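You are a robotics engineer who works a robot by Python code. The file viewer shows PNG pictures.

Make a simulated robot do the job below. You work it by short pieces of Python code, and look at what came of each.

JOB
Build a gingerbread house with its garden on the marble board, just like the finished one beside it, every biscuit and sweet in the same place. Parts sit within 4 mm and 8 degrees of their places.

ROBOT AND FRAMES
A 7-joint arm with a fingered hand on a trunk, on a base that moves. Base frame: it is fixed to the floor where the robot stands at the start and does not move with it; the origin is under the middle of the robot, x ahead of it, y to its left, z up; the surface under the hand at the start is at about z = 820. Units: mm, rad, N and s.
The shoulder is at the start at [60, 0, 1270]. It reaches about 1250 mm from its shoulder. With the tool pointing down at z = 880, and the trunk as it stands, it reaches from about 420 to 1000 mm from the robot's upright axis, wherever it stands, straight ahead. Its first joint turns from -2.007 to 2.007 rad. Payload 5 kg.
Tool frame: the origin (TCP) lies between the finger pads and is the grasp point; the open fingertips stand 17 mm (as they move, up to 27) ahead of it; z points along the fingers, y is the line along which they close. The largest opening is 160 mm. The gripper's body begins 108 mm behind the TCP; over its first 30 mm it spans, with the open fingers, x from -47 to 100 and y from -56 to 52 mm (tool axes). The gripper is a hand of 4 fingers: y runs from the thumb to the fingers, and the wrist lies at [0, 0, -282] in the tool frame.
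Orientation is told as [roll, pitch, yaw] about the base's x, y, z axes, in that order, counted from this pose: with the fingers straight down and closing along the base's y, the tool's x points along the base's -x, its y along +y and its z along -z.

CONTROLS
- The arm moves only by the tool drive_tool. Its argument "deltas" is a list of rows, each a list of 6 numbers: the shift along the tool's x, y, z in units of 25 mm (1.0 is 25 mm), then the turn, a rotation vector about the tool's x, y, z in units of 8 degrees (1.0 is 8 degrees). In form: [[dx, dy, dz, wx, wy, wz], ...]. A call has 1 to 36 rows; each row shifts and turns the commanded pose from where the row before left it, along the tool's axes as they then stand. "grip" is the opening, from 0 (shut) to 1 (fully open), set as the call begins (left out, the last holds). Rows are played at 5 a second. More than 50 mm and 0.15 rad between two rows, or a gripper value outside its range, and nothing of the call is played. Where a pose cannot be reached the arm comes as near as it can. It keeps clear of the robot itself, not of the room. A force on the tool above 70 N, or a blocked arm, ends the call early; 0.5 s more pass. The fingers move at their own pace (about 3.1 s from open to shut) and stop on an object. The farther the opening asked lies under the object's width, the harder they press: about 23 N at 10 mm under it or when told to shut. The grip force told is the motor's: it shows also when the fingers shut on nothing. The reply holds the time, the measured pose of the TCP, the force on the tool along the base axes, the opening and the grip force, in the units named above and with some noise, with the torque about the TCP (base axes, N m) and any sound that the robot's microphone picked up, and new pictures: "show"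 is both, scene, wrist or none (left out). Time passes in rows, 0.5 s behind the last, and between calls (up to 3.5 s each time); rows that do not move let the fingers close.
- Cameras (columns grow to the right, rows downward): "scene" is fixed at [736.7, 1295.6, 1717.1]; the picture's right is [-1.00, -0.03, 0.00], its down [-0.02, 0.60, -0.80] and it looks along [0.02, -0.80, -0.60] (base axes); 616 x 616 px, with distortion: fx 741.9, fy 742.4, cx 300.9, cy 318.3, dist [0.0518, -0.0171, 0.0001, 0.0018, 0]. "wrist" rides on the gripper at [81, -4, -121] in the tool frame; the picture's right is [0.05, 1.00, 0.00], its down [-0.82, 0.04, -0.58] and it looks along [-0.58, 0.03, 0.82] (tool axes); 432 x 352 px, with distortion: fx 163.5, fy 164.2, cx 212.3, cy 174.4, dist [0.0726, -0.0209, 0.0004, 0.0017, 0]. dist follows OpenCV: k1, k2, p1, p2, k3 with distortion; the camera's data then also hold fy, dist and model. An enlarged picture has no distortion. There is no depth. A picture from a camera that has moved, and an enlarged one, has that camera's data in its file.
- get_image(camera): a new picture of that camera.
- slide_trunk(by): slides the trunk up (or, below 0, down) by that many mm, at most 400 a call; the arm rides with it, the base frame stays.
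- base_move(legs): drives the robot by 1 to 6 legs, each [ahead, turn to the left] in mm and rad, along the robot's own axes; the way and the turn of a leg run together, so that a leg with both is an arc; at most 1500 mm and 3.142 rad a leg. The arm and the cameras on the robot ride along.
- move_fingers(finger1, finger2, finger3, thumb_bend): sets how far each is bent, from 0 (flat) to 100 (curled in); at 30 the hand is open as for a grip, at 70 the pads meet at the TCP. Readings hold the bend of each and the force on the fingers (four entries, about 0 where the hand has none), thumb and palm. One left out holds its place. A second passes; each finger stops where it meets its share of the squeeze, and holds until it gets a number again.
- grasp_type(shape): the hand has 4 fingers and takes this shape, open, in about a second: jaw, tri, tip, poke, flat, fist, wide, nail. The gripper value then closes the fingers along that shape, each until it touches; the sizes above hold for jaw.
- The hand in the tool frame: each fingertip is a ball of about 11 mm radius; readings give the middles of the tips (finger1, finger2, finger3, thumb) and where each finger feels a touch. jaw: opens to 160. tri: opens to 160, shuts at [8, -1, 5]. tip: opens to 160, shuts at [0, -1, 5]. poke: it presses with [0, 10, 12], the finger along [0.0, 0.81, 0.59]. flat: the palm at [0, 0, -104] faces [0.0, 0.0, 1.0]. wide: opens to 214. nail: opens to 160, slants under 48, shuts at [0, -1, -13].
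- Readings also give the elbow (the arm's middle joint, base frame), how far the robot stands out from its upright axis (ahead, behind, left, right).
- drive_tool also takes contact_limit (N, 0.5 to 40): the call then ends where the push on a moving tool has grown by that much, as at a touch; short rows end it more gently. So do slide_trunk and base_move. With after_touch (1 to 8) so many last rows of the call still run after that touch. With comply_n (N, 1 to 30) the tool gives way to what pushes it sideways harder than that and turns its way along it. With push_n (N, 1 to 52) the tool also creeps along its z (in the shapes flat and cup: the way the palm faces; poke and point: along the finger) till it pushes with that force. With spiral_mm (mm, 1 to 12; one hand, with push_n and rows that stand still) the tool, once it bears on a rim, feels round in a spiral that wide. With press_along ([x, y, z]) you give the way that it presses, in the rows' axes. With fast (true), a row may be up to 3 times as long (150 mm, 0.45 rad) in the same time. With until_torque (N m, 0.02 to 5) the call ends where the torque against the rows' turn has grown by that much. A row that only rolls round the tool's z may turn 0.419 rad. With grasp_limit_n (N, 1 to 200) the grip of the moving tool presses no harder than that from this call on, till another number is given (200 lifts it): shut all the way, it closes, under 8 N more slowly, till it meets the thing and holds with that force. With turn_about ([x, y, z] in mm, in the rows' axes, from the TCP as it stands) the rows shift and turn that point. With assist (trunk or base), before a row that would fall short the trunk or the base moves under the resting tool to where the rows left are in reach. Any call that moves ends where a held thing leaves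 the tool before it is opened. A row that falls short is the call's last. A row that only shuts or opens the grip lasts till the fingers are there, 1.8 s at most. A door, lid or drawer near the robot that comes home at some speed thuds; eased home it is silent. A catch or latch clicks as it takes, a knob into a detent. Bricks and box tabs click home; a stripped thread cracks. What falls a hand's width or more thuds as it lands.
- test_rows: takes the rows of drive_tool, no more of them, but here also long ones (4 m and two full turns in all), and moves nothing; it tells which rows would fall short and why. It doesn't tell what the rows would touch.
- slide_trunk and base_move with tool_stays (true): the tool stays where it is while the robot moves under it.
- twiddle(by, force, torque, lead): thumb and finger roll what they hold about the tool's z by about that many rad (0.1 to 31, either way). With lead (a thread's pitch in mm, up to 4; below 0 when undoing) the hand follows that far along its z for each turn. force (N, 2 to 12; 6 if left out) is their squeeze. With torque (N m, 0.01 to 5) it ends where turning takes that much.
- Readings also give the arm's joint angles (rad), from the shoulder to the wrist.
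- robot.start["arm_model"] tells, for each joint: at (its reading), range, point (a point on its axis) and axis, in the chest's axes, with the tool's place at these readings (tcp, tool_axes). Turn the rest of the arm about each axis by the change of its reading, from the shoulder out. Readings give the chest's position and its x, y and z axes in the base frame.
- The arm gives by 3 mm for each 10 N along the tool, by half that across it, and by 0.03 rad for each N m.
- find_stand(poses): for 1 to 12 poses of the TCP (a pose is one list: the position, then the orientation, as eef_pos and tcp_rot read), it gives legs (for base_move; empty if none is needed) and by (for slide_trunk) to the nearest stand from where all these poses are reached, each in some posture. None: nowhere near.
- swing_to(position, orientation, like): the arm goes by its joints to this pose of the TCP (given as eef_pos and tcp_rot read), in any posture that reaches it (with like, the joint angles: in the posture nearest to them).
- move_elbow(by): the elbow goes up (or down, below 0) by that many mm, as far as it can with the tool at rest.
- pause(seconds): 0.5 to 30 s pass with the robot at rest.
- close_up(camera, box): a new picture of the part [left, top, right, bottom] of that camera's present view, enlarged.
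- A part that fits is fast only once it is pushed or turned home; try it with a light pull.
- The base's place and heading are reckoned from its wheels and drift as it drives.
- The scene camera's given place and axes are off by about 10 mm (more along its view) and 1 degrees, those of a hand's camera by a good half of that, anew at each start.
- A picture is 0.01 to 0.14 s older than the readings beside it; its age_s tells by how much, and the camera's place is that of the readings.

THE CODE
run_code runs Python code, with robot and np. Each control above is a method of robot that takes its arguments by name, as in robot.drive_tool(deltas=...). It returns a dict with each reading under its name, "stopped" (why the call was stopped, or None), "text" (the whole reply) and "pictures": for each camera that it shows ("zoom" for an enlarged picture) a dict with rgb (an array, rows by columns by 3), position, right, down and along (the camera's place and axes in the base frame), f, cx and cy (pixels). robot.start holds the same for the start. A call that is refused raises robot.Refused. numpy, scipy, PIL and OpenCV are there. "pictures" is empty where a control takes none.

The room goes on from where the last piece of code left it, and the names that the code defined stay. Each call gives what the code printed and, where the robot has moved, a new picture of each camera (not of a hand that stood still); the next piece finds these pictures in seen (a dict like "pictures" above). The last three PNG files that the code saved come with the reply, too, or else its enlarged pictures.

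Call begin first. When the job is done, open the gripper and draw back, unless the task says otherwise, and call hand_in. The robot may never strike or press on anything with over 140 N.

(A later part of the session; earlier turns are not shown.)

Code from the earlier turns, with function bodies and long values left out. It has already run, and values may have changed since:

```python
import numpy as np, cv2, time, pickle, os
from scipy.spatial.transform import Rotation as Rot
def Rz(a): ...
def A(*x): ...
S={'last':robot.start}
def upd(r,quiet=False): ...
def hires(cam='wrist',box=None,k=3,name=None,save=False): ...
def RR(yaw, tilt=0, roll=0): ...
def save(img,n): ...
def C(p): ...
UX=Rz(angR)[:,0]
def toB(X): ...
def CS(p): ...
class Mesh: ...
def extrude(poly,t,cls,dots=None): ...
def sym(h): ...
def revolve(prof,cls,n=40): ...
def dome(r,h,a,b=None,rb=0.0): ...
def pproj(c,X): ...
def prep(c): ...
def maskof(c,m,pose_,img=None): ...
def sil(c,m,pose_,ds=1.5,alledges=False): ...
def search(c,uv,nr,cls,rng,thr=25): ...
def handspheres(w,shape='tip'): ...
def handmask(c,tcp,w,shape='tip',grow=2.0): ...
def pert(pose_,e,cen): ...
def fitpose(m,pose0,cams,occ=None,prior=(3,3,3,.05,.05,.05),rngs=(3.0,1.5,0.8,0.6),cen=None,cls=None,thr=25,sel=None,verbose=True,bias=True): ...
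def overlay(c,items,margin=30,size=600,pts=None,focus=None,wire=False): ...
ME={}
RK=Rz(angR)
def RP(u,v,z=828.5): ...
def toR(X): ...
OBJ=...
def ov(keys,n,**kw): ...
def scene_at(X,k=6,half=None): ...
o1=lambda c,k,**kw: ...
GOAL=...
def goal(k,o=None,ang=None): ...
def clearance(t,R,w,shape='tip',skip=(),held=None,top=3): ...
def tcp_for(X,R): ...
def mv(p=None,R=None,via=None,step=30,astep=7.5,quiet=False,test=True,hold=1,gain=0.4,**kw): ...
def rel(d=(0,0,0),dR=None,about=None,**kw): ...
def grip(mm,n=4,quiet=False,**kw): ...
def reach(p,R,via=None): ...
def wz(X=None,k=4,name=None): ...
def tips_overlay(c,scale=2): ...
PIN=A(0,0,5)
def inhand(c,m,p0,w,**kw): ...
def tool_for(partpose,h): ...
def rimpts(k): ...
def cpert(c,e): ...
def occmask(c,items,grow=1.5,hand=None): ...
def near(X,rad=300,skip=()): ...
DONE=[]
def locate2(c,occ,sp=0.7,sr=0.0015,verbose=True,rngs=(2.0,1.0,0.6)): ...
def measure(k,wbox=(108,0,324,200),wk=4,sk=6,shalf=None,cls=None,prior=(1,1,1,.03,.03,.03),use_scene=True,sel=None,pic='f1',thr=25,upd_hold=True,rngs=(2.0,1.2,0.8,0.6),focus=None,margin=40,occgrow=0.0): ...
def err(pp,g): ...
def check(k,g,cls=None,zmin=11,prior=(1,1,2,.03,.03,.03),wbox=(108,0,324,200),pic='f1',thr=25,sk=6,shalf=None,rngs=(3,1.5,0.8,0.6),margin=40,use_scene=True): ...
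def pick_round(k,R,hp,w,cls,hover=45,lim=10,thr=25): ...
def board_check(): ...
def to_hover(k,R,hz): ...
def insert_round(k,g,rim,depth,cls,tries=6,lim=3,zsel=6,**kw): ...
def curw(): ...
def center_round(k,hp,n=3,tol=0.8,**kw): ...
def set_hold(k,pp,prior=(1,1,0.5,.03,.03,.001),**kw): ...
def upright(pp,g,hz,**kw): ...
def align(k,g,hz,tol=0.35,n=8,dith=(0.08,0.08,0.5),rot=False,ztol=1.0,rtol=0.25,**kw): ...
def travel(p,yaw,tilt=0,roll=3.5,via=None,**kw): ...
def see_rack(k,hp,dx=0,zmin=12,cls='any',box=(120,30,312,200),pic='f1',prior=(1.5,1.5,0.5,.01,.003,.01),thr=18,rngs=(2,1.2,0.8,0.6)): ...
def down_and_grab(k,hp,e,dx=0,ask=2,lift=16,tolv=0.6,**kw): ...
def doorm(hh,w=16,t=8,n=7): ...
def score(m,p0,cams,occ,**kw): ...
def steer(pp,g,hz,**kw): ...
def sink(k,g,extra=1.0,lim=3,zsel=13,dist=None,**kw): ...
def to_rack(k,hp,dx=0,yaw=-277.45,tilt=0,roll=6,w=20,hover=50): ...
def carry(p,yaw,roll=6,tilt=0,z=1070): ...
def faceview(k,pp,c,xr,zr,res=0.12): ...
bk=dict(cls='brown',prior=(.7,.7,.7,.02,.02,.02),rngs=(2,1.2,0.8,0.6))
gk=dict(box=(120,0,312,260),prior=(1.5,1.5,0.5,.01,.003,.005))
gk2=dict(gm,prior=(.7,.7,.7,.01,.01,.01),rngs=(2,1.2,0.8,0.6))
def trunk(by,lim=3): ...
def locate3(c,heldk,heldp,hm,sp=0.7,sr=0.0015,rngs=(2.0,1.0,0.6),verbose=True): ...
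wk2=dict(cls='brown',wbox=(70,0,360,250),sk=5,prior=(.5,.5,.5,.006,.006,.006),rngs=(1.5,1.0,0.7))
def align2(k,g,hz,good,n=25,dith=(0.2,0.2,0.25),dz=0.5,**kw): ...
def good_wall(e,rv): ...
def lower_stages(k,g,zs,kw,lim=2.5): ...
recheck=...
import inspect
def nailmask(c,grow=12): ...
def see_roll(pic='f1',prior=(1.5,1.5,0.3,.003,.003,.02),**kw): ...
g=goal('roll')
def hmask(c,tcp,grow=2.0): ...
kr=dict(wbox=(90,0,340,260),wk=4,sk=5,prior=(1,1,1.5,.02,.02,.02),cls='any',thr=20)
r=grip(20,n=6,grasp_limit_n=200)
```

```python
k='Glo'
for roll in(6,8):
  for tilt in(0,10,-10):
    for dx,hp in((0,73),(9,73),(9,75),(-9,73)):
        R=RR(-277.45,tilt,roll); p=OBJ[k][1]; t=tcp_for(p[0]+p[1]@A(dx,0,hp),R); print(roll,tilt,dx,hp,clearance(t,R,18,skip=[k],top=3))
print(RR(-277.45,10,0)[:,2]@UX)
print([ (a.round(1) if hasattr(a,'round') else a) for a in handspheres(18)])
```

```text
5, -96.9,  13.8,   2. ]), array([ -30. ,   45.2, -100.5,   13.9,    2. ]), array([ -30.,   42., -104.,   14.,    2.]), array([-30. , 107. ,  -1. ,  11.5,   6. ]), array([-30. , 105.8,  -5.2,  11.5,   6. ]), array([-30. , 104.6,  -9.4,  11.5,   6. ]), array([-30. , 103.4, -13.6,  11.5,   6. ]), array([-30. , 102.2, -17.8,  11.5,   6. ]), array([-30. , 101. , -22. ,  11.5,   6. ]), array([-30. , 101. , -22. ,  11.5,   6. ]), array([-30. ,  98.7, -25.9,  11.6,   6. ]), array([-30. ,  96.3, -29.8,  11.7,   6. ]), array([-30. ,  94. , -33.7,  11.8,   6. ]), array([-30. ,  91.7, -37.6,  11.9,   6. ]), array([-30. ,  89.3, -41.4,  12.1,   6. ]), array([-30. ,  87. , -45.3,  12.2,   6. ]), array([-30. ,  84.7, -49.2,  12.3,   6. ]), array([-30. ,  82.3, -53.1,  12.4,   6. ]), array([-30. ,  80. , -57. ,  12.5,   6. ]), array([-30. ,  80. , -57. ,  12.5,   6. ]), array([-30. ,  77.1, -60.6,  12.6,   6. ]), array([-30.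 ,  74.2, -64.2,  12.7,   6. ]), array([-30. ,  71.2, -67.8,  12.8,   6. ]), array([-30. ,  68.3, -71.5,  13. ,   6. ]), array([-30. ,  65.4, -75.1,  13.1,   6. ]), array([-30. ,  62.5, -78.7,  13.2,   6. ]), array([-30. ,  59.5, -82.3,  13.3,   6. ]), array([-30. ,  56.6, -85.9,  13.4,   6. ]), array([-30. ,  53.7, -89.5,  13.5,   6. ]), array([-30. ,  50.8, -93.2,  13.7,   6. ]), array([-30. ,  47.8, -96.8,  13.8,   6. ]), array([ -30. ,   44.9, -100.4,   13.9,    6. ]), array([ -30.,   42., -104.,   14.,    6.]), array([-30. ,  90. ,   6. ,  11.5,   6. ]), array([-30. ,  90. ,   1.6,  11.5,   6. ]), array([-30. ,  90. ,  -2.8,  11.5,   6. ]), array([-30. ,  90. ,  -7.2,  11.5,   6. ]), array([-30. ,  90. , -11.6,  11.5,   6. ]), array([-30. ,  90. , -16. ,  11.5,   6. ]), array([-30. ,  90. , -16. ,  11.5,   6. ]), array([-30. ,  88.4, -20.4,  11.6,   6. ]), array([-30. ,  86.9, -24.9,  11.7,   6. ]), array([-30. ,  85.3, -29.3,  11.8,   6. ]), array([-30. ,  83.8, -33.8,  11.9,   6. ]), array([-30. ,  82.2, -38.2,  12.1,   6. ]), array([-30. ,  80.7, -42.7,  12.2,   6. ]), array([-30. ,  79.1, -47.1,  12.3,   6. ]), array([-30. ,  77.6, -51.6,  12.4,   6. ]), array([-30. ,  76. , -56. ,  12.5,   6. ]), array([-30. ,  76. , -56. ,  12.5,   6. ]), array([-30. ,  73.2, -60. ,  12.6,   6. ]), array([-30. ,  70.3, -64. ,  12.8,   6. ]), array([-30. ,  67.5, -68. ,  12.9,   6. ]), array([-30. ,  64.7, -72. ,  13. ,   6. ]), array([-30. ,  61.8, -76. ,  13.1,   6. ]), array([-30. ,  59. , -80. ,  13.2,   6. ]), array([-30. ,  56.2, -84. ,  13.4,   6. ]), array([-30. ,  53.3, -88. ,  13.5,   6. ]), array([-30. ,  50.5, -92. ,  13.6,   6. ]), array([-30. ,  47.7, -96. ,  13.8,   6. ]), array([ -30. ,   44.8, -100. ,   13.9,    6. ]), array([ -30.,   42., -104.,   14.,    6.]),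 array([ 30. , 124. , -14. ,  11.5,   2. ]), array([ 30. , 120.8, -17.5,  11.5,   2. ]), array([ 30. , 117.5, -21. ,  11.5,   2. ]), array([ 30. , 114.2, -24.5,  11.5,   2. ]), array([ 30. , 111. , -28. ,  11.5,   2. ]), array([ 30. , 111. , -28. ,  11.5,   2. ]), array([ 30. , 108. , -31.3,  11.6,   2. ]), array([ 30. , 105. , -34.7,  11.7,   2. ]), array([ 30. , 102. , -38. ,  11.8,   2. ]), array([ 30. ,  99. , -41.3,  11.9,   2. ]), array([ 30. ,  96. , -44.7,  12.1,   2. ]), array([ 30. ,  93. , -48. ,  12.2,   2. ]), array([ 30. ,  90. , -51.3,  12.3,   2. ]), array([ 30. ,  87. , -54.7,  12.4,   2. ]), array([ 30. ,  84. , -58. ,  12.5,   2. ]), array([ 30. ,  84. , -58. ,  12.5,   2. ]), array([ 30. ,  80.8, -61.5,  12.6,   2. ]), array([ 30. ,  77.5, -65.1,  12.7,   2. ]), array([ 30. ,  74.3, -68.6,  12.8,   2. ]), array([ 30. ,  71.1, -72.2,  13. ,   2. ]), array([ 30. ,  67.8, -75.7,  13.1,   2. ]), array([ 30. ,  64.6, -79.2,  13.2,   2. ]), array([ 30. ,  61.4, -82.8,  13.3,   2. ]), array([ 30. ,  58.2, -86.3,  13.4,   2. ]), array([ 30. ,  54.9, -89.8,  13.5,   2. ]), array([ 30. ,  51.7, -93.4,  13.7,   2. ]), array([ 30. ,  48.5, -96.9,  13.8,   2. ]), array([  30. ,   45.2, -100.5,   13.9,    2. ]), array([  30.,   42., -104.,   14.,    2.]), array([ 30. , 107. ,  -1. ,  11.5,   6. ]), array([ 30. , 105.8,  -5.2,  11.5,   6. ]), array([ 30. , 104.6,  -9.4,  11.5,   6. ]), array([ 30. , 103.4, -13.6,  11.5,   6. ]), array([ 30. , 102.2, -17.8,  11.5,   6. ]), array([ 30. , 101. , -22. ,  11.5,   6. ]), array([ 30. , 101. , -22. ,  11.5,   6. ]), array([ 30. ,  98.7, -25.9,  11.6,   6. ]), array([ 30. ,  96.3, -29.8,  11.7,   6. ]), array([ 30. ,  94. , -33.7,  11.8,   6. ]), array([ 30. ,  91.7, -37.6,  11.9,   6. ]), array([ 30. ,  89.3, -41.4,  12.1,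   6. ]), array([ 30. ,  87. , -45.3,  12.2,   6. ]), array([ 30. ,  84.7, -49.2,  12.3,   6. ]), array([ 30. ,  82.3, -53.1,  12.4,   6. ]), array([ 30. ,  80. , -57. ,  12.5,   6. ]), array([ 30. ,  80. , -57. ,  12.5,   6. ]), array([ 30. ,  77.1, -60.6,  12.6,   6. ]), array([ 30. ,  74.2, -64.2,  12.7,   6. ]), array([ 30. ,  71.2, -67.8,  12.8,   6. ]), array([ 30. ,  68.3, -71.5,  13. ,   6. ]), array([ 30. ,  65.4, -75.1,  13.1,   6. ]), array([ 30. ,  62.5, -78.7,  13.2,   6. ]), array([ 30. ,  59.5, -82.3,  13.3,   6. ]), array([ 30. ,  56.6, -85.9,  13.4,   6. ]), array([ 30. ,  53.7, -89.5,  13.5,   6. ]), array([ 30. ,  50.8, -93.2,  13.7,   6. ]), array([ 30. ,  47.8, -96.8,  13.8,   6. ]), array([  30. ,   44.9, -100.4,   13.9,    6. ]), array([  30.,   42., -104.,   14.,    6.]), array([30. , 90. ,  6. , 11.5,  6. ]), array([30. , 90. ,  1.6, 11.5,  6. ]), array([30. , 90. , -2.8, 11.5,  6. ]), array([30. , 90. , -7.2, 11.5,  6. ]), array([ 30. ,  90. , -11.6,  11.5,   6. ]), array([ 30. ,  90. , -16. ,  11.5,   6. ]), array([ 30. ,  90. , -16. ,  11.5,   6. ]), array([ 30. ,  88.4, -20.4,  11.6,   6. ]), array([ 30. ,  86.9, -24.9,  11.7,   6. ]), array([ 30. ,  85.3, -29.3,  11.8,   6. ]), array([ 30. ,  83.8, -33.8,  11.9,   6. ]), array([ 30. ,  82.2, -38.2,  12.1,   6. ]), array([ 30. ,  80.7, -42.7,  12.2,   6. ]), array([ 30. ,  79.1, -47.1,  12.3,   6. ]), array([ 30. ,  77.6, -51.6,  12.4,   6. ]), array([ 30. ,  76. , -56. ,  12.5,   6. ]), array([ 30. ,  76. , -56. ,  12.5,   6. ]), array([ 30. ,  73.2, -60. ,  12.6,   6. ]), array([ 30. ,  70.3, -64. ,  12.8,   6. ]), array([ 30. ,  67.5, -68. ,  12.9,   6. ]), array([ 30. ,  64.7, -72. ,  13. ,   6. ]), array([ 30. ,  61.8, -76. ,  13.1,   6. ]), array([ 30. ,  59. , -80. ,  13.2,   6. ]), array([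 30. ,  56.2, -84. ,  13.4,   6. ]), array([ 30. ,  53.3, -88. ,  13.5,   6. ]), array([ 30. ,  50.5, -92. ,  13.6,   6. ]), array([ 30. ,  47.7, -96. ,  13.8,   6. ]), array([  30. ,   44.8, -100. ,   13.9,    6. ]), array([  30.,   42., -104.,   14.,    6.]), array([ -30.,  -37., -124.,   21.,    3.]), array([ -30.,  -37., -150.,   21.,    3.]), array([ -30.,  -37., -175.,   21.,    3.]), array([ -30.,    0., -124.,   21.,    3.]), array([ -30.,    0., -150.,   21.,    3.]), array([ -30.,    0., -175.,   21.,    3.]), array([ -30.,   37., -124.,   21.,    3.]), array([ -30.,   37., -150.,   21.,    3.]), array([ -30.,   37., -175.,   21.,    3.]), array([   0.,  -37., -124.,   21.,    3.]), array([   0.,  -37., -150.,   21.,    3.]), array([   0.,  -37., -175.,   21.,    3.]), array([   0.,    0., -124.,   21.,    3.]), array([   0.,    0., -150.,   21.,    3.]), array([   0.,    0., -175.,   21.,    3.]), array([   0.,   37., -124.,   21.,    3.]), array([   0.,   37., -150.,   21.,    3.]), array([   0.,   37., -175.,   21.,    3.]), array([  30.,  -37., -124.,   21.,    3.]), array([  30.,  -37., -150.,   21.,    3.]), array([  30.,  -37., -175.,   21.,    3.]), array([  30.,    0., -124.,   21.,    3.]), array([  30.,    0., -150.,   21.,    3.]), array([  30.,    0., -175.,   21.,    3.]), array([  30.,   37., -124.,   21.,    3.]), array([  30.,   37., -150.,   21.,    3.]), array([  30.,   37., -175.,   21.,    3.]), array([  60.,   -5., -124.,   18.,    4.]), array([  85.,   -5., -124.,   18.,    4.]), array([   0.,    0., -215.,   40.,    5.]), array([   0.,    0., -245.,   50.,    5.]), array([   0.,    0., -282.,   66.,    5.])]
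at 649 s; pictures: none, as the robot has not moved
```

```python
k='Glo'
for roll in(6,8):
  for tilt in(0,10,-10):
    for dx,hp in((0,73),(9,73),(9,75),(-9,73)):
        R=RR(-277.45,tilt,roll); p=OBJ[k][1]; t=tcp_for(p[0]+p[1]@A(dx,0,hp),R); print(roll,tilt,dx,hp,clearance(t,R,18,skip=[k],top=3))
print(RR(-277.45,10,0)[:,2]@UX)
hs=A(handspheres(18)); print(hs[hs[:,4]==0].round(1).tolist()); print(hs[hs[:,4]==1].round(1).tolist())
```

```text
6 0 0 73 [(1.7, 'Gup', 0), (9.0, 'Wlo', 6), (22.6, 'wall', 5)]
6 0 9 73 [(2.4, 'Wlo', 6), (3.8, 'Gup', 0), (21.9, 'r3', 6)]
6 0 9 75 [(4.0, 'Wlo', 6), (4.4, 'Gup', 0), (22.5, 'r3', 6)]
6 0 -9 73 [(2.4, 'Wlo', 6), (3.8, 'Gup', 0), (21.3, 'wall', 5)]
6 10 0 73 [(2.2, 'Gup', 0), (9.2, 'Wlo', 6), (15.4, 'wall', 5)]
6 10 9 73 [(1.1, 'Wlo', 6), (2.5, 'Gup', 0), (16.7, 'wall', 5)]
6 10 9 75 [(2.0, 'Wlo', 6), (3.2, 'Gup', 0), (16.7, 'wall', 5)]
6 10 -9 73 [(4.8, 'Gup', 0), (5.1, 'Wlo', 6), (14.2, 'wall', 5)]
6 -10 0 73 [(2.2, 'Gup', 0), (9.2, 'Wlo', 6), (23.9, 'r3', 6)]
6 -10 9 73 [(4.8, 'Gup', 0), (5.1, 'Wlo', 6), (20.5, 'r3', 6)]
6 -10 9 75 [(5.6, 'Gup', 0), (7.0, 'Wlo', 6), (20.8, 'r3', 6)]
6 -10 -9 73 [(1.1, 'Wlo', 6), (2.5, 'Gup', 0), (28.4, 'wall', 5)]
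8 0 0 73 [(2.9, 'Gup', 0), (11.2, 'Wlo', 6), (12.7, 'wall', 5)]
8 0 9 73 [(4.8, 'Gup', 0), (5.5, 'Wlo', 6), (14.0, 'wall', 5)]
8 0 9 75 [(5.4, 'Gup', 0), (7.2, 'Wlo', 6), (14.0, 'wall', 5)]
8 0 -9 73 [(4.8, 'Gup', 0), (5.5, 'Wlo', 6), (11.4, 'wall', 5)]
8 10 0 73 [(3.4, 'Gup', 0), (5.6, 'wall', 5), (11.1, 'Wlo', 6)]
8 10 9 73 [(3.6, 'Gup', 0), (3.6, 'Wlo', 6), (6.9, 'wall', 5)]
8 10 9 75 [(4.2, 'Gup', 0), (4.8, 'Wlo', 6), (6.9, 'wall', 5)]
8 10 -9 73 [(4.3, 'wall', 5), (5.9, 'Gup', 0), (8.5, 'Wlo', 6)]
8 -10 0 73 [(3.4, 'Gup', 0), (11.1, 'Wlo', 6), (19.8, 'wall', 5)]
8 -10 9 73 [(5.9, 'Gup', 0), (8.5, 'Wlo', 6), (20.6, 'r3', 6)]
8 -10 9 75 [(6.7, 'Gup', 0), (10.4, 'Wlo', 6), (21.1, 'r3', 6)]
8 -10 -9 73 [(3.6, 'Gup', 0), (3.6, 'Wlo', 6), (18.5, 'wall', 5)]
0.17364817766693033
[[0.0, 19.0, 6.0, 11.0, 0.0], [0.0, 22.3, 3.4, 11.1, 0.0], [0.0, 25.6, 0.8, 11.2, 0.0], [0.0, 28.9, -1.8, 11.2, 0.0], [0.0, 32.2, -4.5, 11.3, 0.0], [0.0, 35.5, -7.1, 11.4, 0.0], [0.0, 38.8, -9.7, 11.5, 0.0], [0.0, 38.8, -9.7, 11.5, 0.0], [0.0, 40.5, -13.9, 11.6, 0.0], [0.0, 42.2, -18.1, 11.7, 0.0], [0.0, 43.9, -22.3, 11.8, 0.0], [0.0, 45.6, -26.5, 11.9, 0.0], [0.0, 47.3, -30.8, 12.1, 0.0], [0.0, 49.0, -35.0, 12.2, 0.0], [0.0, 50.7, -39.2, 12.3, 0.0], [0.0, 52.4, -43.4, 12.4, 0.0], [0.0, 54.0, -47.6, 12.5, 0.0], [0.0, 54.0, -47.6, 12.5, 0.0], [0.0, 52.9, -52.3, 12.6, 0.0], [0.0, 51.7, -57.0, 12.8, 0.0], [0.0, 50.5, -61.7, 12.9, 0.0], [0.0, 49.4, -66.4, 13.0, 0.0], [0.0, 48.2, -71.1, 13.1, 0.0], [0.0, 47.0, -75.8, 13.2, 0.0], [0.0, 45.9, -80.5, 13.4, 0.0], [0.0, 44.7, -85.2, 13.5, 0.0], [0.0, 43.5, -89.9, 13.6, 0.0], [0.0, 42.3, -94.6, 13.8, 0.0], [0.0, 41.2, -99.3, 13.9, 0.0], [0.0, 40.0, -104.0, 14.0, 0.0]]
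[[0.0, -21.0, 4.0, 13.0, 1.0], [0.0, -23.7, 0.6, 13.0, 1.0], [0.0, -26.4, -2.7, 13.0, 1.0], [0.0, -29.1, -6.1, 13.0, 1.0], [0.0, -31.8, -9.5, 13.0, 1.0], [0.0, -34.5, -12.8, 13.0, 1.0], [0.0, -34.5, -12.8, 13.0, 1.0], [0.0, -37.3, -16.6, 13.2, 1.0], [0.0, -40.0, -20.3, 13.4, 1.0], [0.0, -42.8, -24.1, 13.7, 1.0], [0.0, -45.5, -27.8, 13.9, 1.0], [0.0, -48.2, -31.6, 14.1, 1.0], [0.0, -51.0, -35.3, 14.3, 1.0], [0.0, -53.7, -39.1, 14.6, 1.0], [0.0, -56.5, -42.8, 14.8, 1.0], [0.0, -59.2, -46.6, 15.0, 1.0], [0.0, -59.2, -46.6, 15.0, 1.0], [0.0, -57.7, -51.0, 15.1, 1.0], [0.0, -56.2, -55.4, 15.2, 1.0], [0.0, -54.8, -59.8, 15.2, 1.0], [0.0, -53.3, -64.3, 15.3, 1.0], [0.0, -51.8, -68.7, 15.4, 1.0], [0.0, -50.3, -73.1, 15.5, 1.0], [0.0, -48.9, -77.5, 15.5, 1.0], [0.0, -47.4, -81.9, 15.6, 1.0], [0.0, -45.9, -86.3, 15.7, 1.0], [0.0, -44.4, -90.8, 15.8, 1.0], [0.0, -43.0, -95.2, 15.8, 1.0], [0.0, -41.5, -99.6, 15.9, 1.0], [0.0, -40.0, -104.0, 16.0, 1.0], [0.0, -25.0, 12.0, 9.0, 1.0]]
at 649 s; pictures: none, as the robot has not moved
```

```python
to_rack('Glo',73.5,9.5,yaw=-277.45,tilt=-10,roll=6.5,w=18,hover=50)
tk=dict(box=(120,0,312,260),prior=(1.5,1.5,0.5,.01,.003,.01),cls='green')
pp,e=see_rack('Glo',73.5,9.5,**tk)
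c=prep(C(hires('wrist',[120,40,432,260],k=3)))
save(overlay(c,[(ME[OBJ[q][0]],OBJ[q][1]) for q in('Glo','Gup','Wlo','Wup')],margin=40,size=1200),'f2')
```

```text
clear [(5.5, 'Gup', 0), (6.3, 'Wlo', 6), (20.5, 'r3', 6), (28.6, 'wall', 5)]
t 655.9 p [746.9, -438.3, 1051.2] rpy [ 6.53 10.14 82.74] F [0.1, 0.0, -0.8] w 18.4 gf 0.0  []
   joints [0.318, 1.051, -0.744, 1.466, 0.574, 0.841, 2.121] elbow [651.2, -22.0, 1572.8]
t 657.2 p [746.3, -436.8, 959.4] rpy [ 6.53 10.26 82.79] F [-0.3, 0.3, 0.1] w 18.4 gf 0.1  []
  fit {'n': [119], 'mad': [0.03], 'bias': [-0.3], 'sd': [0.18, 0.25, 0.48, 0.15, 0.11, 0.16]}
Glo seen off [ 0.03 -0.06  0.03] [-0.28  0.55 -0.4 ] pinch off (u,v,z) [ 1.49 -1.77 52.26] tool yaw [ 6.66 10.15 82.76]
at 657 s; pictures: scene, wrist, f1.png, f2.png
```

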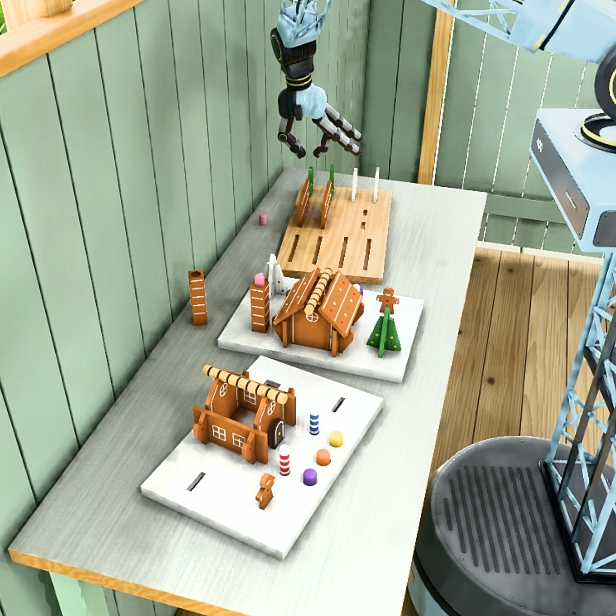

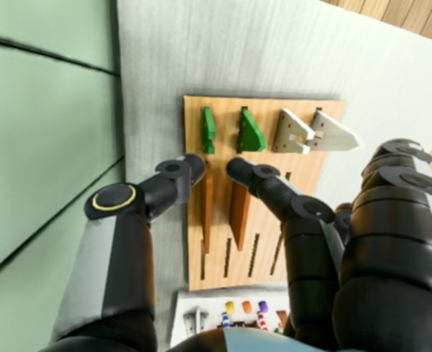

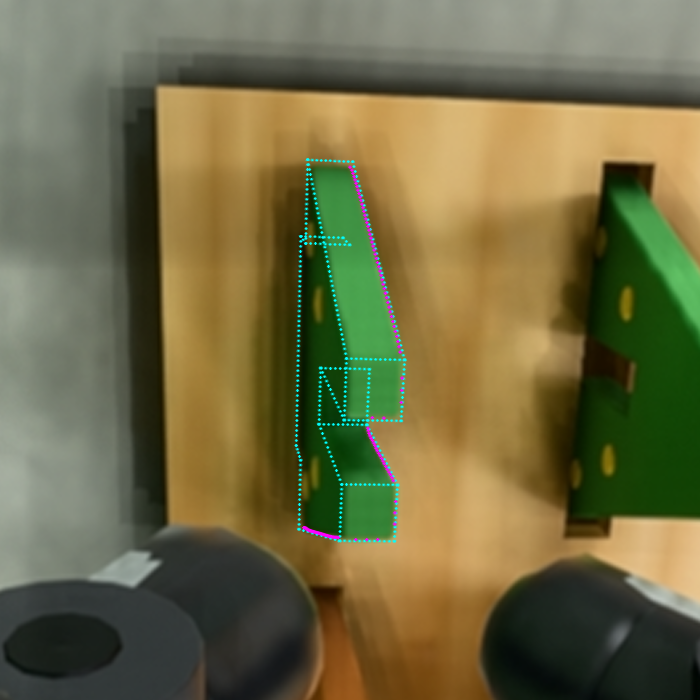

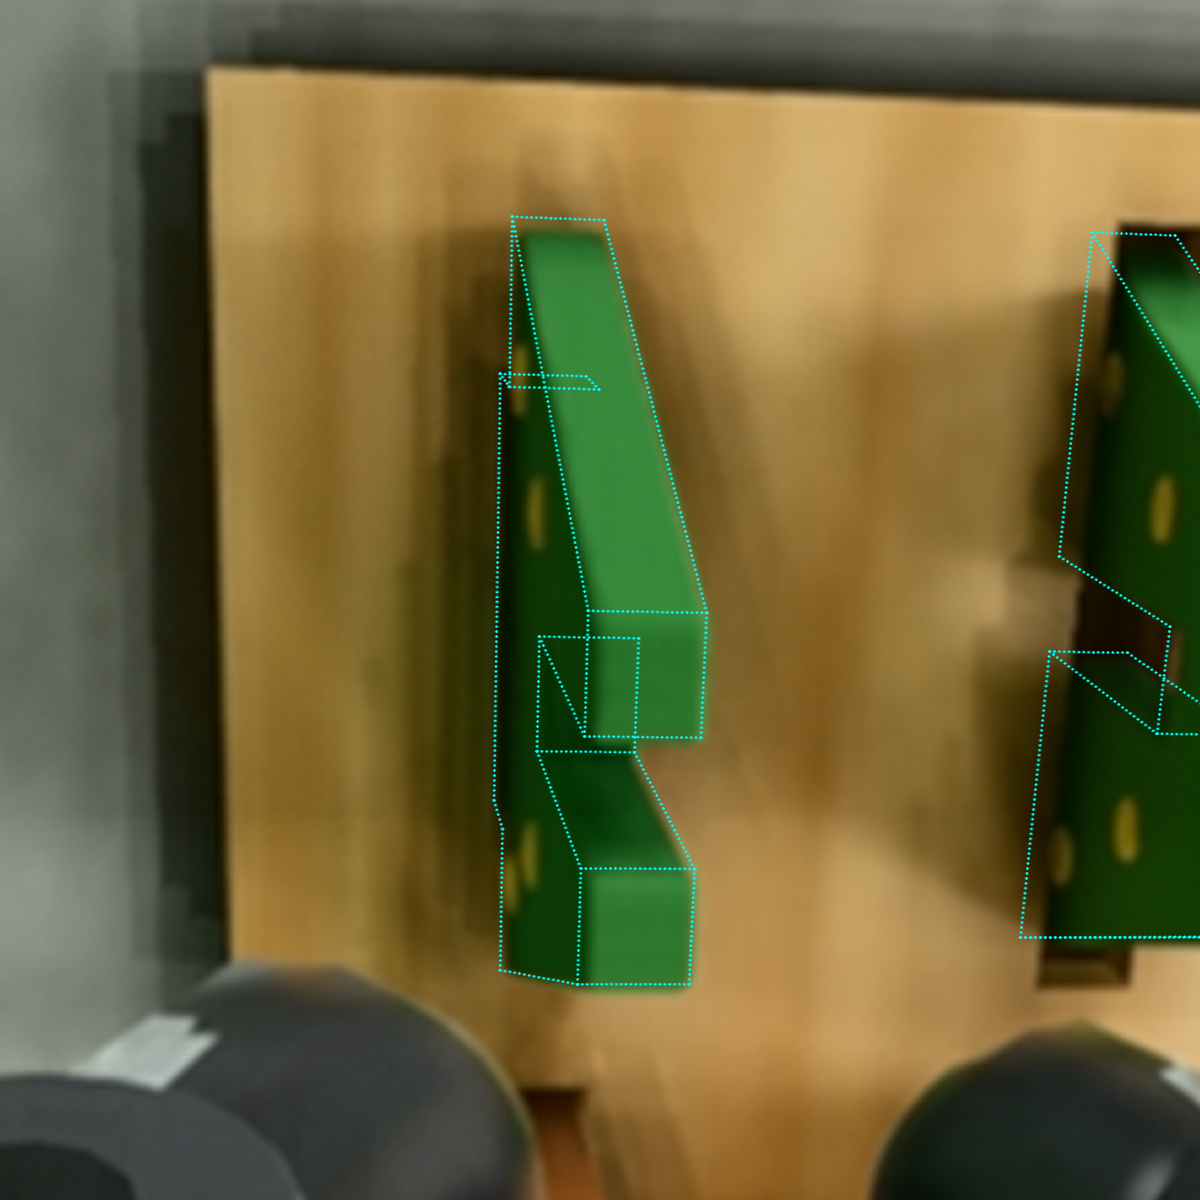

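```python
c=prep(C(hires('wrist',[230,90,380,170],k=6)))
ims=[faceview(q,OBJ[q][1],c,(-42,42),(-4,98),res=0.16) for q in('Gup','Wlo','Wup')]
save(np.hstack(ims),'f1')
save(c['rgb'],'f2')
```

```text
at 657 s; pictures: f1.png, f2.png
```

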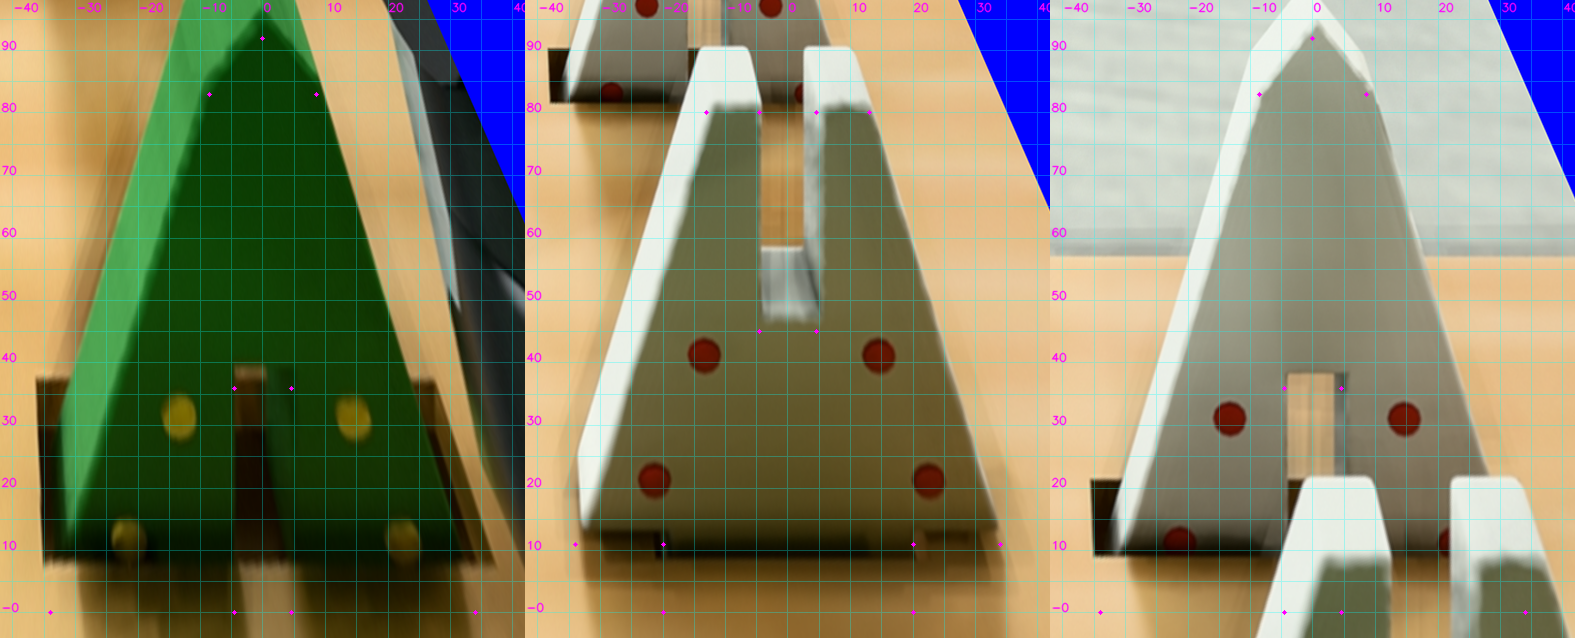

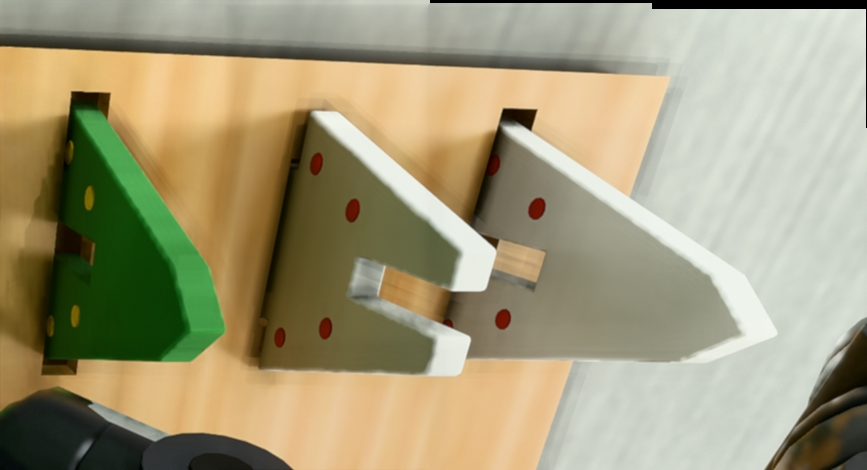

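```python
import types
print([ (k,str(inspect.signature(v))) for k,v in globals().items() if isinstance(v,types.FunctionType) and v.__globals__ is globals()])
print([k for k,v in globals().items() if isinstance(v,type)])
for k,m in ME.items(): print(k,type(m).__name__,m.cls,None if m.dots is None else np.array(m.dots).shape)
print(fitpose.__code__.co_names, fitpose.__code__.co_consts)
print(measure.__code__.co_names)
```

```text
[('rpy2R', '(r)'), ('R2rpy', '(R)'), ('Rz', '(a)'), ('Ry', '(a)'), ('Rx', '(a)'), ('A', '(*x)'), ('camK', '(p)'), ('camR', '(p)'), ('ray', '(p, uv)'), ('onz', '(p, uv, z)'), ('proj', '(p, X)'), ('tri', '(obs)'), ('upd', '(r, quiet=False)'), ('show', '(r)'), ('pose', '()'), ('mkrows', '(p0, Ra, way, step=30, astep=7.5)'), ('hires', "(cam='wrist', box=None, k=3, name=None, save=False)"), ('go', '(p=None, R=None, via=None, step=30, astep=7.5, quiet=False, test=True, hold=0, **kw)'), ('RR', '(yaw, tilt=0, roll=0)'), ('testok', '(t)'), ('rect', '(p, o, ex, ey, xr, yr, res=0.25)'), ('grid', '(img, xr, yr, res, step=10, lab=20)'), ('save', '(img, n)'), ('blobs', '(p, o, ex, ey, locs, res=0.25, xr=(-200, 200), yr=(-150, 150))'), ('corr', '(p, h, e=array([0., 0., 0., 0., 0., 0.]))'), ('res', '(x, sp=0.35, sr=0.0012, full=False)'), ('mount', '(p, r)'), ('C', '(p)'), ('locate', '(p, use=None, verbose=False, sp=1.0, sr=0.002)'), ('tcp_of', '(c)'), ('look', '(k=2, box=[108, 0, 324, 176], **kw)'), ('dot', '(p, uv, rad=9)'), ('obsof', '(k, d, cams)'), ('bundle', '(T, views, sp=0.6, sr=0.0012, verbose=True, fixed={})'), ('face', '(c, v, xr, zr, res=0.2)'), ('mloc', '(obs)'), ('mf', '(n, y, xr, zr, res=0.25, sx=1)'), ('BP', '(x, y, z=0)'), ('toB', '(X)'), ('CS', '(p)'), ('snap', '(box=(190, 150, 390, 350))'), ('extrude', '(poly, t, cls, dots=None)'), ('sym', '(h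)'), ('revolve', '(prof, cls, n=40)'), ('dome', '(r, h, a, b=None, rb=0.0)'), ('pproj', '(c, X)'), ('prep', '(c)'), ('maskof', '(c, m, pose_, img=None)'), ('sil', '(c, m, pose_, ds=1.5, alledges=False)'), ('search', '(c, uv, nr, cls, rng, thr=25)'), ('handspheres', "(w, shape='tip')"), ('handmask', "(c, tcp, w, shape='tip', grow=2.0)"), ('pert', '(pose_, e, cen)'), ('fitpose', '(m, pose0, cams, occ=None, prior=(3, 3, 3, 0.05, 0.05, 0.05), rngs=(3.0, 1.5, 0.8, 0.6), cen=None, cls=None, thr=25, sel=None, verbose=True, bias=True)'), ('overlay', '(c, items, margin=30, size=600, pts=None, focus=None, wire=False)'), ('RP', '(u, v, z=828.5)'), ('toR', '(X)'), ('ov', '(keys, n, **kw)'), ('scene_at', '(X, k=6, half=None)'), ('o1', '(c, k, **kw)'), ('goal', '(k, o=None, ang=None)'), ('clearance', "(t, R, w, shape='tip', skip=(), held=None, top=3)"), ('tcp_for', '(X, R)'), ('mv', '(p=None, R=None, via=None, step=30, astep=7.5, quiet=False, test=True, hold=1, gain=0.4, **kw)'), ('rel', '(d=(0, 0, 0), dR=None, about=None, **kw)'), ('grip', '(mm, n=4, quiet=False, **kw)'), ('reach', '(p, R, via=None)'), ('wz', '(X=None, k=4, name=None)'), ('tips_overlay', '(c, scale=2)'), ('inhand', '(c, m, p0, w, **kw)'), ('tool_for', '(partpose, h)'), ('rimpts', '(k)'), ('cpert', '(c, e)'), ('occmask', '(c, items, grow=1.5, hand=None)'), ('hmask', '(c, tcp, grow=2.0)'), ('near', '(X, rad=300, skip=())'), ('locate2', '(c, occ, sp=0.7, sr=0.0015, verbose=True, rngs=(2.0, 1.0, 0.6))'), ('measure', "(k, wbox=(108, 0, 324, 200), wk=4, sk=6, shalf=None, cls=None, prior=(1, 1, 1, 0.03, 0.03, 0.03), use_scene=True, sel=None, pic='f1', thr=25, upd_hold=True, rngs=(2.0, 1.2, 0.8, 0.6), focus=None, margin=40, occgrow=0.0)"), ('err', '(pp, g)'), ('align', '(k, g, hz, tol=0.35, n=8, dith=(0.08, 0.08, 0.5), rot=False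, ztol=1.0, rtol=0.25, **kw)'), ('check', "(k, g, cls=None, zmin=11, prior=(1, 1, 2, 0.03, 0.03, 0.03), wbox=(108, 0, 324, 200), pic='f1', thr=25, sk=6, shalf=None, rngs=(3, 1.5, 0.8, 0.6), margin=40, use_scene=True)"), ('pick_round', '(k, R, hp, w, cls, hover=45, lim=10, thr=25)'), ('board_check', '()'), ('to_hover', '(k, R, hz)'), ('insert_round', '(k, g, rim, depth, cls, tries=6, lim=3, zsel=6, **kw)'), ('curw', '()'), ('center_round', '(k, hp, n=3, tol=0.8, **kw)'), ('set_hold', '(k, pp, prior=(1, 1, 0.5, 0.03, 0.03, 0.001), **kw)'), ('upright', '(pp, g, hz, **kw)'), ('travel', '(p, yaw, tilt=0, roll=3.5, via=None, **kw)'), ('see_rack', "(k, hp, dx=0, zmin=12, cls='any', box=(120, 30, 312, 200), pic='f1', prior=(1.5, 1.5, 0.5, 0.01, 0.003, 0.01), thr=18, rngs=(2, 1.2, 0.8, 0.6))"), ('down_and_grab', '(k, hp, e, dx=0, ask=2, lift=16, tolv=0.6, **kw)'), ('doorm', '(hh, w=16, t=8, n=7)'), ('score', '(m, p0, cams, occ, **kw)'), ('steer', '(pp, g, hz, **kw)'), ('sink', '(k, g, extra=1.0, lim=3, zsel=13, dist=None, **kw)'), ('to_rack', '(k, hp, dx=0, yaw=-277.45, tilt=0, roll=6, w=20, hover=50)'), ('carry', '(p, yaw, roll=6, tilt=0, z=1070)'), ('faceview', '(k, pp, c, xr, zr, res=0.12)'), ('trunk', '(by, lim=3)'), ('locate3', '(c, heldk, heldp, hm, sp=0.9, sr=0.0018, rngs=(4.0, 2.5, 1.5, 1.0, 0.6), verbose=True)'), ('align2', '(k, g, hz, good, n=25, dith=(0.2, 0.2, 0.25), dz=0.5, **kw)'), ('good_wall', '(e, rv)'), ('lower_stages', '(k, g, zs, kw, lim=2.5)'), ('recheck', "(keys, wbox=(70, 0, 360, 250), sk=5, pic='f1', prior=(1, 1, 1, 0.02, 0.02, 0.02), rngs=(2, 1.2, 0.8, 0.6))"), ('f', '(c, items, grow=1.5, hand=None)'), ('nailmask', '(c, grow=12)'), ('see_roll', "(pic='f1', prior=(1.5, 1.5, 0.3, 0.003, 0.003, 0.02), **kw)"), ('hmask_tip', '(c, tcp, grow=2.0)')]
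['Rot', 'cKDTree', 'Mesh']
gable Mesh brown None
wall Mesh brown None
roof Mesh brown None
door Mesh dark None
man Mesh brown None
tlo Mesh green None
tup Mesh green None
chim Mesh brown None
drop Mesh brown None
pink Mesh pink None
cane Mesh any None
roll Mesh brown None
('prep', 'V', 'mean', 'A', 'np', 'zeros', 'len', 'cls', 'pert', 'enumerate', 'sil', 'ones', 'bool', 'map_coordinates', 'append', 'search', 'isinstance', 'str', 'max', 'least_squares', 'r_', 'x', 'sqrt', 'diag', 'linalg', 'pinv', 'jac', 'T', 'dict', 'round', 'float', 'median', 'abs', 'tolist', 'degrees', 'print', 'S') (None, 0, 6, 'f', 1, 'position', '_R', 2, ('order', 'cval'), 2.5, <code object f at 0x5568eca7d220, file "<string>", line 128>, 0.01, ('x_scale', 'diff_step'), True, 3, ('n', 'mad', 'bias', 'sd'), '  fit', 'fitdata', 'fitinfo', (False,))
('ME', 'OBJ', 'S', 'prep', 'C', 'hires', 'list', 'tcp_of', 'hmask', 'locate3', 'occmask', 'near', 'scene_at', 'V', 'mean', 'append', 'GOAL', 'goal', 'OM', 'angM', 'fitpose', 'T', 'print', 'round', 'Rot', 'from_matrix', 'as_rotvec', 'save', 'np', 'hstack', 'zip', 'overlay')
at 657 s; pictures: none, as the robot has not moved
```

```python
def symp(h): return np.array(list(h)+[(-x,z) for x,z in h[::-1] if x>1e-6],float)
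old=ME['tlo']
ME['tlo']=extrude(symp([(20,0),(20,12),(33.4,12),(12.6,80),(4.7,80),(4.7,45.3)]),8,'green')
ME['tup']=extrude(symp([(4.7,37),(4.7,0),(34,0),(8.4,83.8),(0,93.5)]),8,'green')
print(ME['tlo'].poly.tolist(),ME['tlo'].V.shape,old.V.shape,ME['tlo'].t)
pp,e=see_rack('Glo',73.5,9.5,zmin=13,**tk)
rel([-e[0],-e[1],-(e[2]-28)],quiet=True)
pp,e=see_rack('Glo',73.5,9.5,zmin=13,**tk)
r=rel([-e[0]*.8,-e[1]*.8,-14],step=4,contact_limit=3)
pp,e=see_rack('Glo',73.5,9.5,zmin=13,**tk)
r=rel([-e[0]*.7,-e[1]*.7,-e[2]],step=3,contact_limit=2.5)
pp,e=see_rack('Glo',73.5,9.5,zmin=13,**tk); print(r['finger forces'])
save(scene_at(pp[0]+A(0,0,70),k=6)['rgb'],'f2')
```

```text
[[20.0, 0.0], [20.0, 12.0], [33.4, 12.0], [12.6, 80.0], [4.7, 80.0], [4.7, 45.3], [-4.7, 45.3], [-4.7, 80.0], [-12.6, 80.0], [-33.4, 12.0], [-20.0, 12.0], [-20.0, 0.0]] (24, 3) (24, 3) 8
  fit {'n': [118], 'mad': [0.04], 'bias': [-0.15], 'sd': [0.16, 0.23, 0.49, 0.16, 0.11, 0.15]}
Glo seen off [ 0.11 -0.11  0.14] [-0.31  0.63 -0.49] pinch off (u,v,z) [ 1.3  -1.75 52.16] tool yaw [ 6.66 10.15 82.76]
  fit {'n': [86], 'mad': [0.04], 'bias': [-0.38], 'sd': [0.15, 0.36, 0.47, 0.38, 0.12, 0.16]}
Glo seen off [-0.31  0.58 -0.15] [-0.1   0.02 -0.56] pinch off (u,v,z) [-1.27 -0.99 26.88] tool yaw [ 6.66 10.01 82.85]
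t 659.4 p [743.4, -437.7, 919.3] rpy [ 6.53 10.14 82.79] F [0.8, -0.3, 0.3] w 18.4 gf 0.1  []
  fit {'n': [81], 'mad': [0.03], 'bias': [-0.1], 'sd': [0.17, 0.37, 0.48, 0.46, 0.12, 0.15]}
Glo seen off [0.05 0.93 0.15] [-0.04 -0.24 -0.63] pinch off (u,v,z) [ 0.07  0.65 12.25] tool yaw [ 6.6  10.18 82.75]
t 661.1 p [743.7, -438.6, 906.6] rpy [ 6.53 10.14 82.79] F [1.5, 0.3, -0.5] w 18.4 gf 0.2  []
  fit {'n': [86], 'mad': [0.03], 'bias': [-0.44], 'sd': [0.13, 0.38, 0.47, 0.4, 0.12, 0.16]}
Glo seen off [ 1.16  0.1  -0.04] [-0.1   0.23 -0.36] pinch off (u,v,z) [-0.31  0.81  0.24] tool yaw [ 6.57 10.15 82.81]
[0.0, 0.1, 0.0, 0.1, 0.1, 0.0]
at 661 s; pictures: scene, wrist, f1.png, f2.png
```

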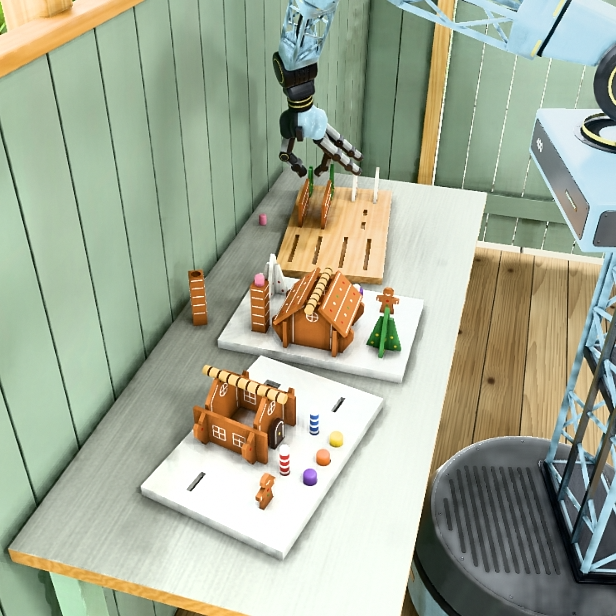

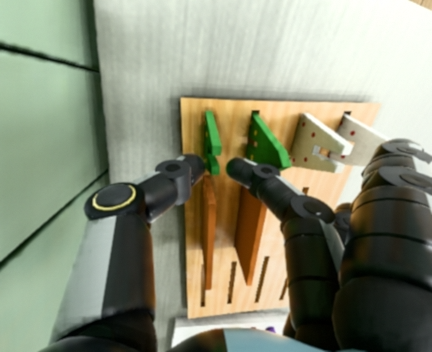

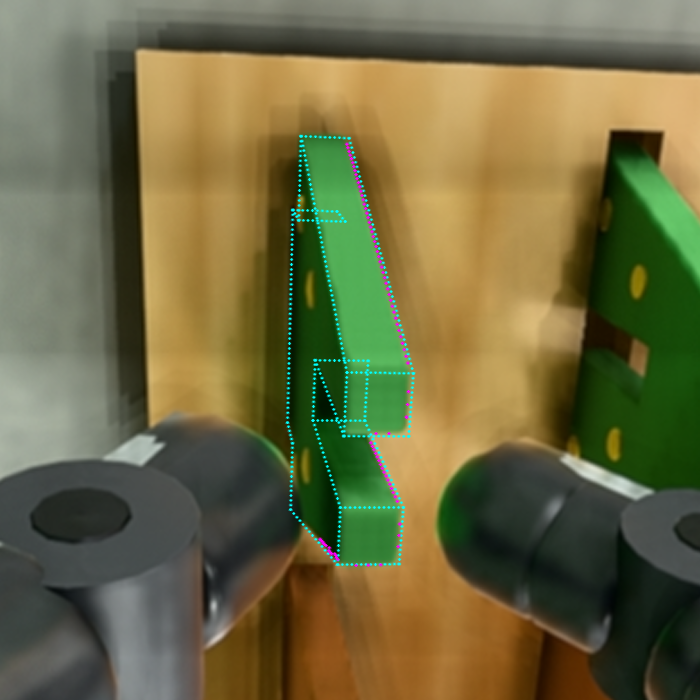

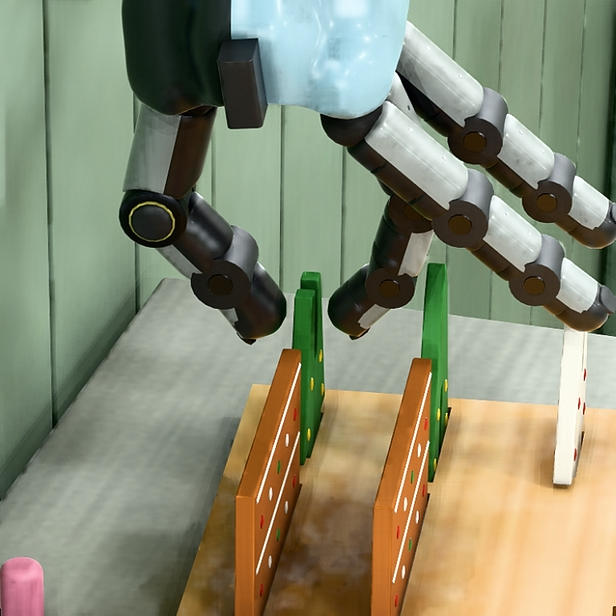

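```python
def grab(k,hp,dx,pp,ask=2,lift=16,**kw):
    t,Rt=S['tcpv']
    r=grip(ask,n=8); print(r['finger forces'],r.get('touch'),r['bend'],r.get('mean force'))
    S['hold']=(k,(Rt.T@(pp[0]-t),Rt.T@pp[1]))
    kw=dict(kw); kw['prior']=(.7,.7,.5,.015,.005,.015)
    pp,e=see_rack(k,hp,dx,**kw); t,Rt=S['tcpv']; S['hold']=(k,(Rt.T@(pp[0]-t),Rt.T@pp[1])); print('hold',S['hold'][1][0].round(2))
    r=rel([0,0,lift],step=2,contact_limit=6); print(r['finger forces'],r.get('touch'))
    return r
r=grab('Glo',73.5,9.5,pp,zmin=13,**tk)
save(scene_at(pp[0]+A(0,0,70),k=6)['rgb'],'f2')
```

```text
t 663.6 p [743.6, -438.5, 906.7] rpy [ 6.53 10.14 82.79] F [0.3, -0.4, 0.4] w 4.9 gf 22.7  []
[0.1, 20.0, 0.0, 0.0, 20.0, 0.0] [None, [0.0, 4.7, 4.9], None, [-0.2, -3.1, 5.1]] [27.0, 70.0, 26.0, 69.0] [0.11, 0.08, 0.2]
  fit {'n': [48], 'mad': [0.02], 'bias': [0.0], 'sd': [0.31, 0.68, 0.5, 0.73, 0.22, 0.68]}
Glo seen off [0.52 0.64 0.09] [-0.36 -1.06  0.51] pinch off (u,v,z) [ 2.06 -0.15 -0.01] tool yaw [ 6.54 10.16 82.81]
hold [-2.95 -8.82 78.78]
t 665.7 p [744.5, -438.9, 924.8] rpy [ 6.53 10.26 82.79] F [0.1, -0.2, -0.7] w 4.9 gf 23.3  []
[0.0, 20.1, 0.0, 0.0, 19.9, 0.1] [None, [-0.4, 4.6, 5.0], None, [-0.3, -2.6, 4.3]]
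at 666 s; pictures: scene, wrist, f1.png, f2.png
```

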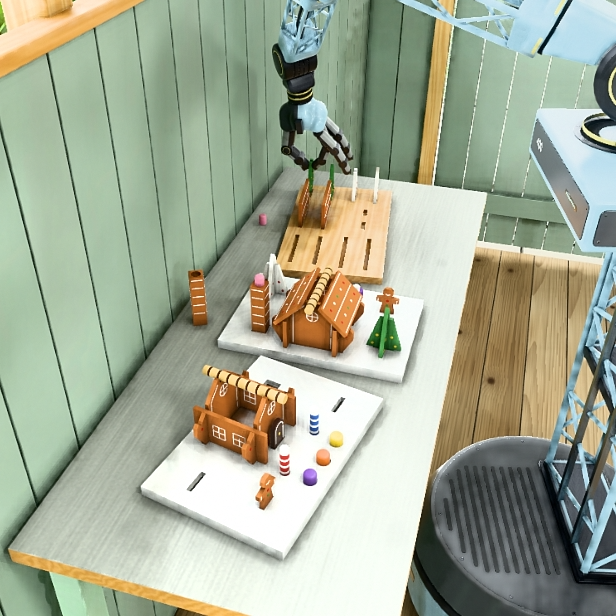

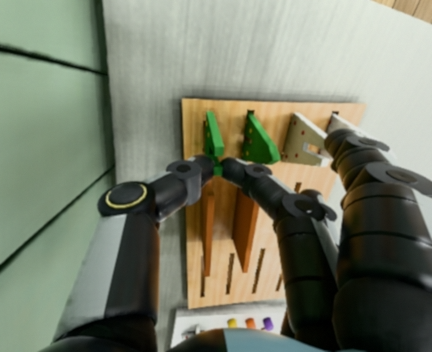

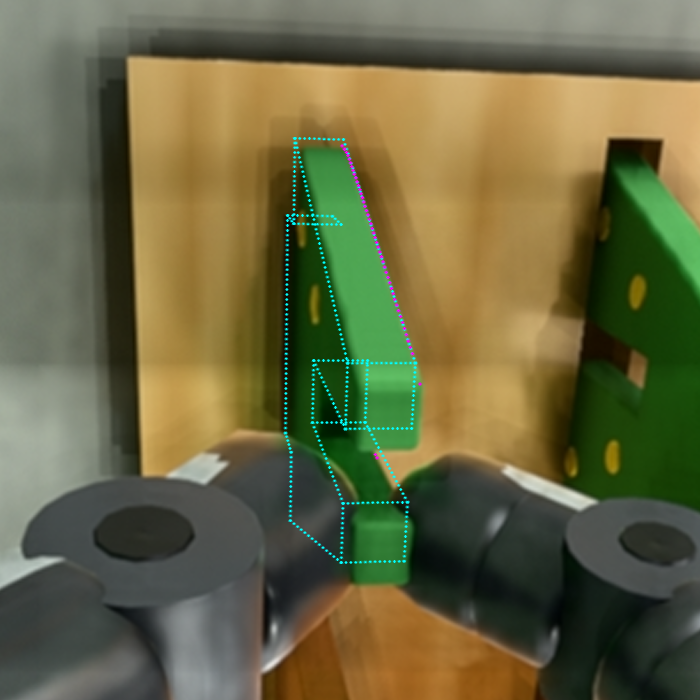

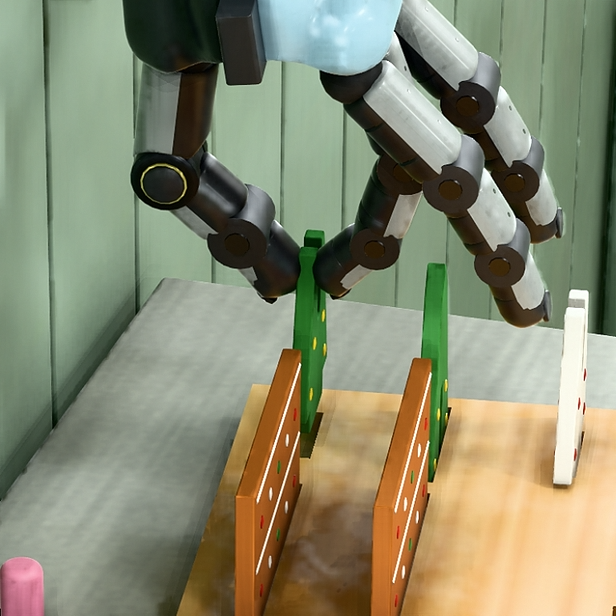

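```python
Rn=RR(-277.45,-10,6.5); Rp=RK.copy()
S['hold']=('Glo',(PIN+A(0,0.8,0)-Rn.T@Rp@A(9.5,0,73.5),Rn.T@Rp)); print(S['hold'][1][0])
def goal_for(k,R):
    """goal pose of a symmetric plate, turned by 180 deg about its upright if that fits the hold better"""
    g=goal(k); Rh=R@S['hold'][1][1]
    return g if Rh[:,0]@g[1][:,0]>0 else (g[0],g[1]@Rz(180))
R=RR(-117.35,-10,6.5); g=goal_for('Glo',R); h=S['hold'][1]
print(np.degrees(Rot.from_matrix(g[1].T@R@h[1]).as_rotvec()))
tg=g[0]-R@h[0]; print(tg,clearance(tg,R,22,skip=['Glo'],top=4))
carry(tg+A(0,0,22),-117.35,roll=6.5,tilt=-10,z=1080)
tk2=dict(cls='green',wbox=(108,0,324,230),sk=6,prior=(1.5,1.5,1.5,.03,.03,.03),rngs=(3,2,1.2,0.8,0.6))
pp=measure('Glo',**tk2); print(err(pp,g))
```

```text
[-3.4074674  -7.58077664 78.55713255]
[ 2.96858351e-16 -4.41442116e-16 -2.10500301e-14]
[905.90060814 524.91700331 907.90319961] [(36.3, 'gB', 0), (38.0, 'gF', 1), (39.2, 'wR', 6), (44.6, 'board', 1)]
t 675.3 p [906.4, 525.2, 1081.6] rpy [   6.47   10.2  -117.4 ] F [-0.9, -0.2, 0.9] w 4.8 gf 22.8  []
t 675.6 p [906.0, 525.1, 1081.8] rpy [   6.19   10.2  -117.46] F [0.1, -0.5, 0.1] w 4.8 gf 22.9  []
   joints [-0.506, 0.771, 0.023, 1.669, -0.023, 0.494, 1.018] elbow [570.6, 332.4, 1680.6]
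t 677.3 p [906.6, 522.4, 929.7] rpy [   6.19   10.2  -117.46] F [-0.2, -1.2, 0.2] w 4.8 gf 23.0  []
  loc3 n 34 50 mad [0.03, 0.02] e [ 0.7   0.39 -0.1 ] [ 0.6 -0.7  0.4] b [-0.24 -0.66]
  fit {'n': [88, 93], 'mad': [0.03, 0.01], 'bias': [-0.19, -0.26], 'sd': [0.03, 0.09, 0.13, 0.13, 0.06, 0.15]}
  in hand [-3.34 -7.99 76.84] change [ 0.07 -0.41 -1.72] [ 0.36 -0.33  0.05]
(array([-1.06553012, -0.46710206, 23.53796106]), array([ 0.5533059 ,  0.16666926, -0.0533137 ]))
at 677 s; pictures: scene, wrist, f1.png
```

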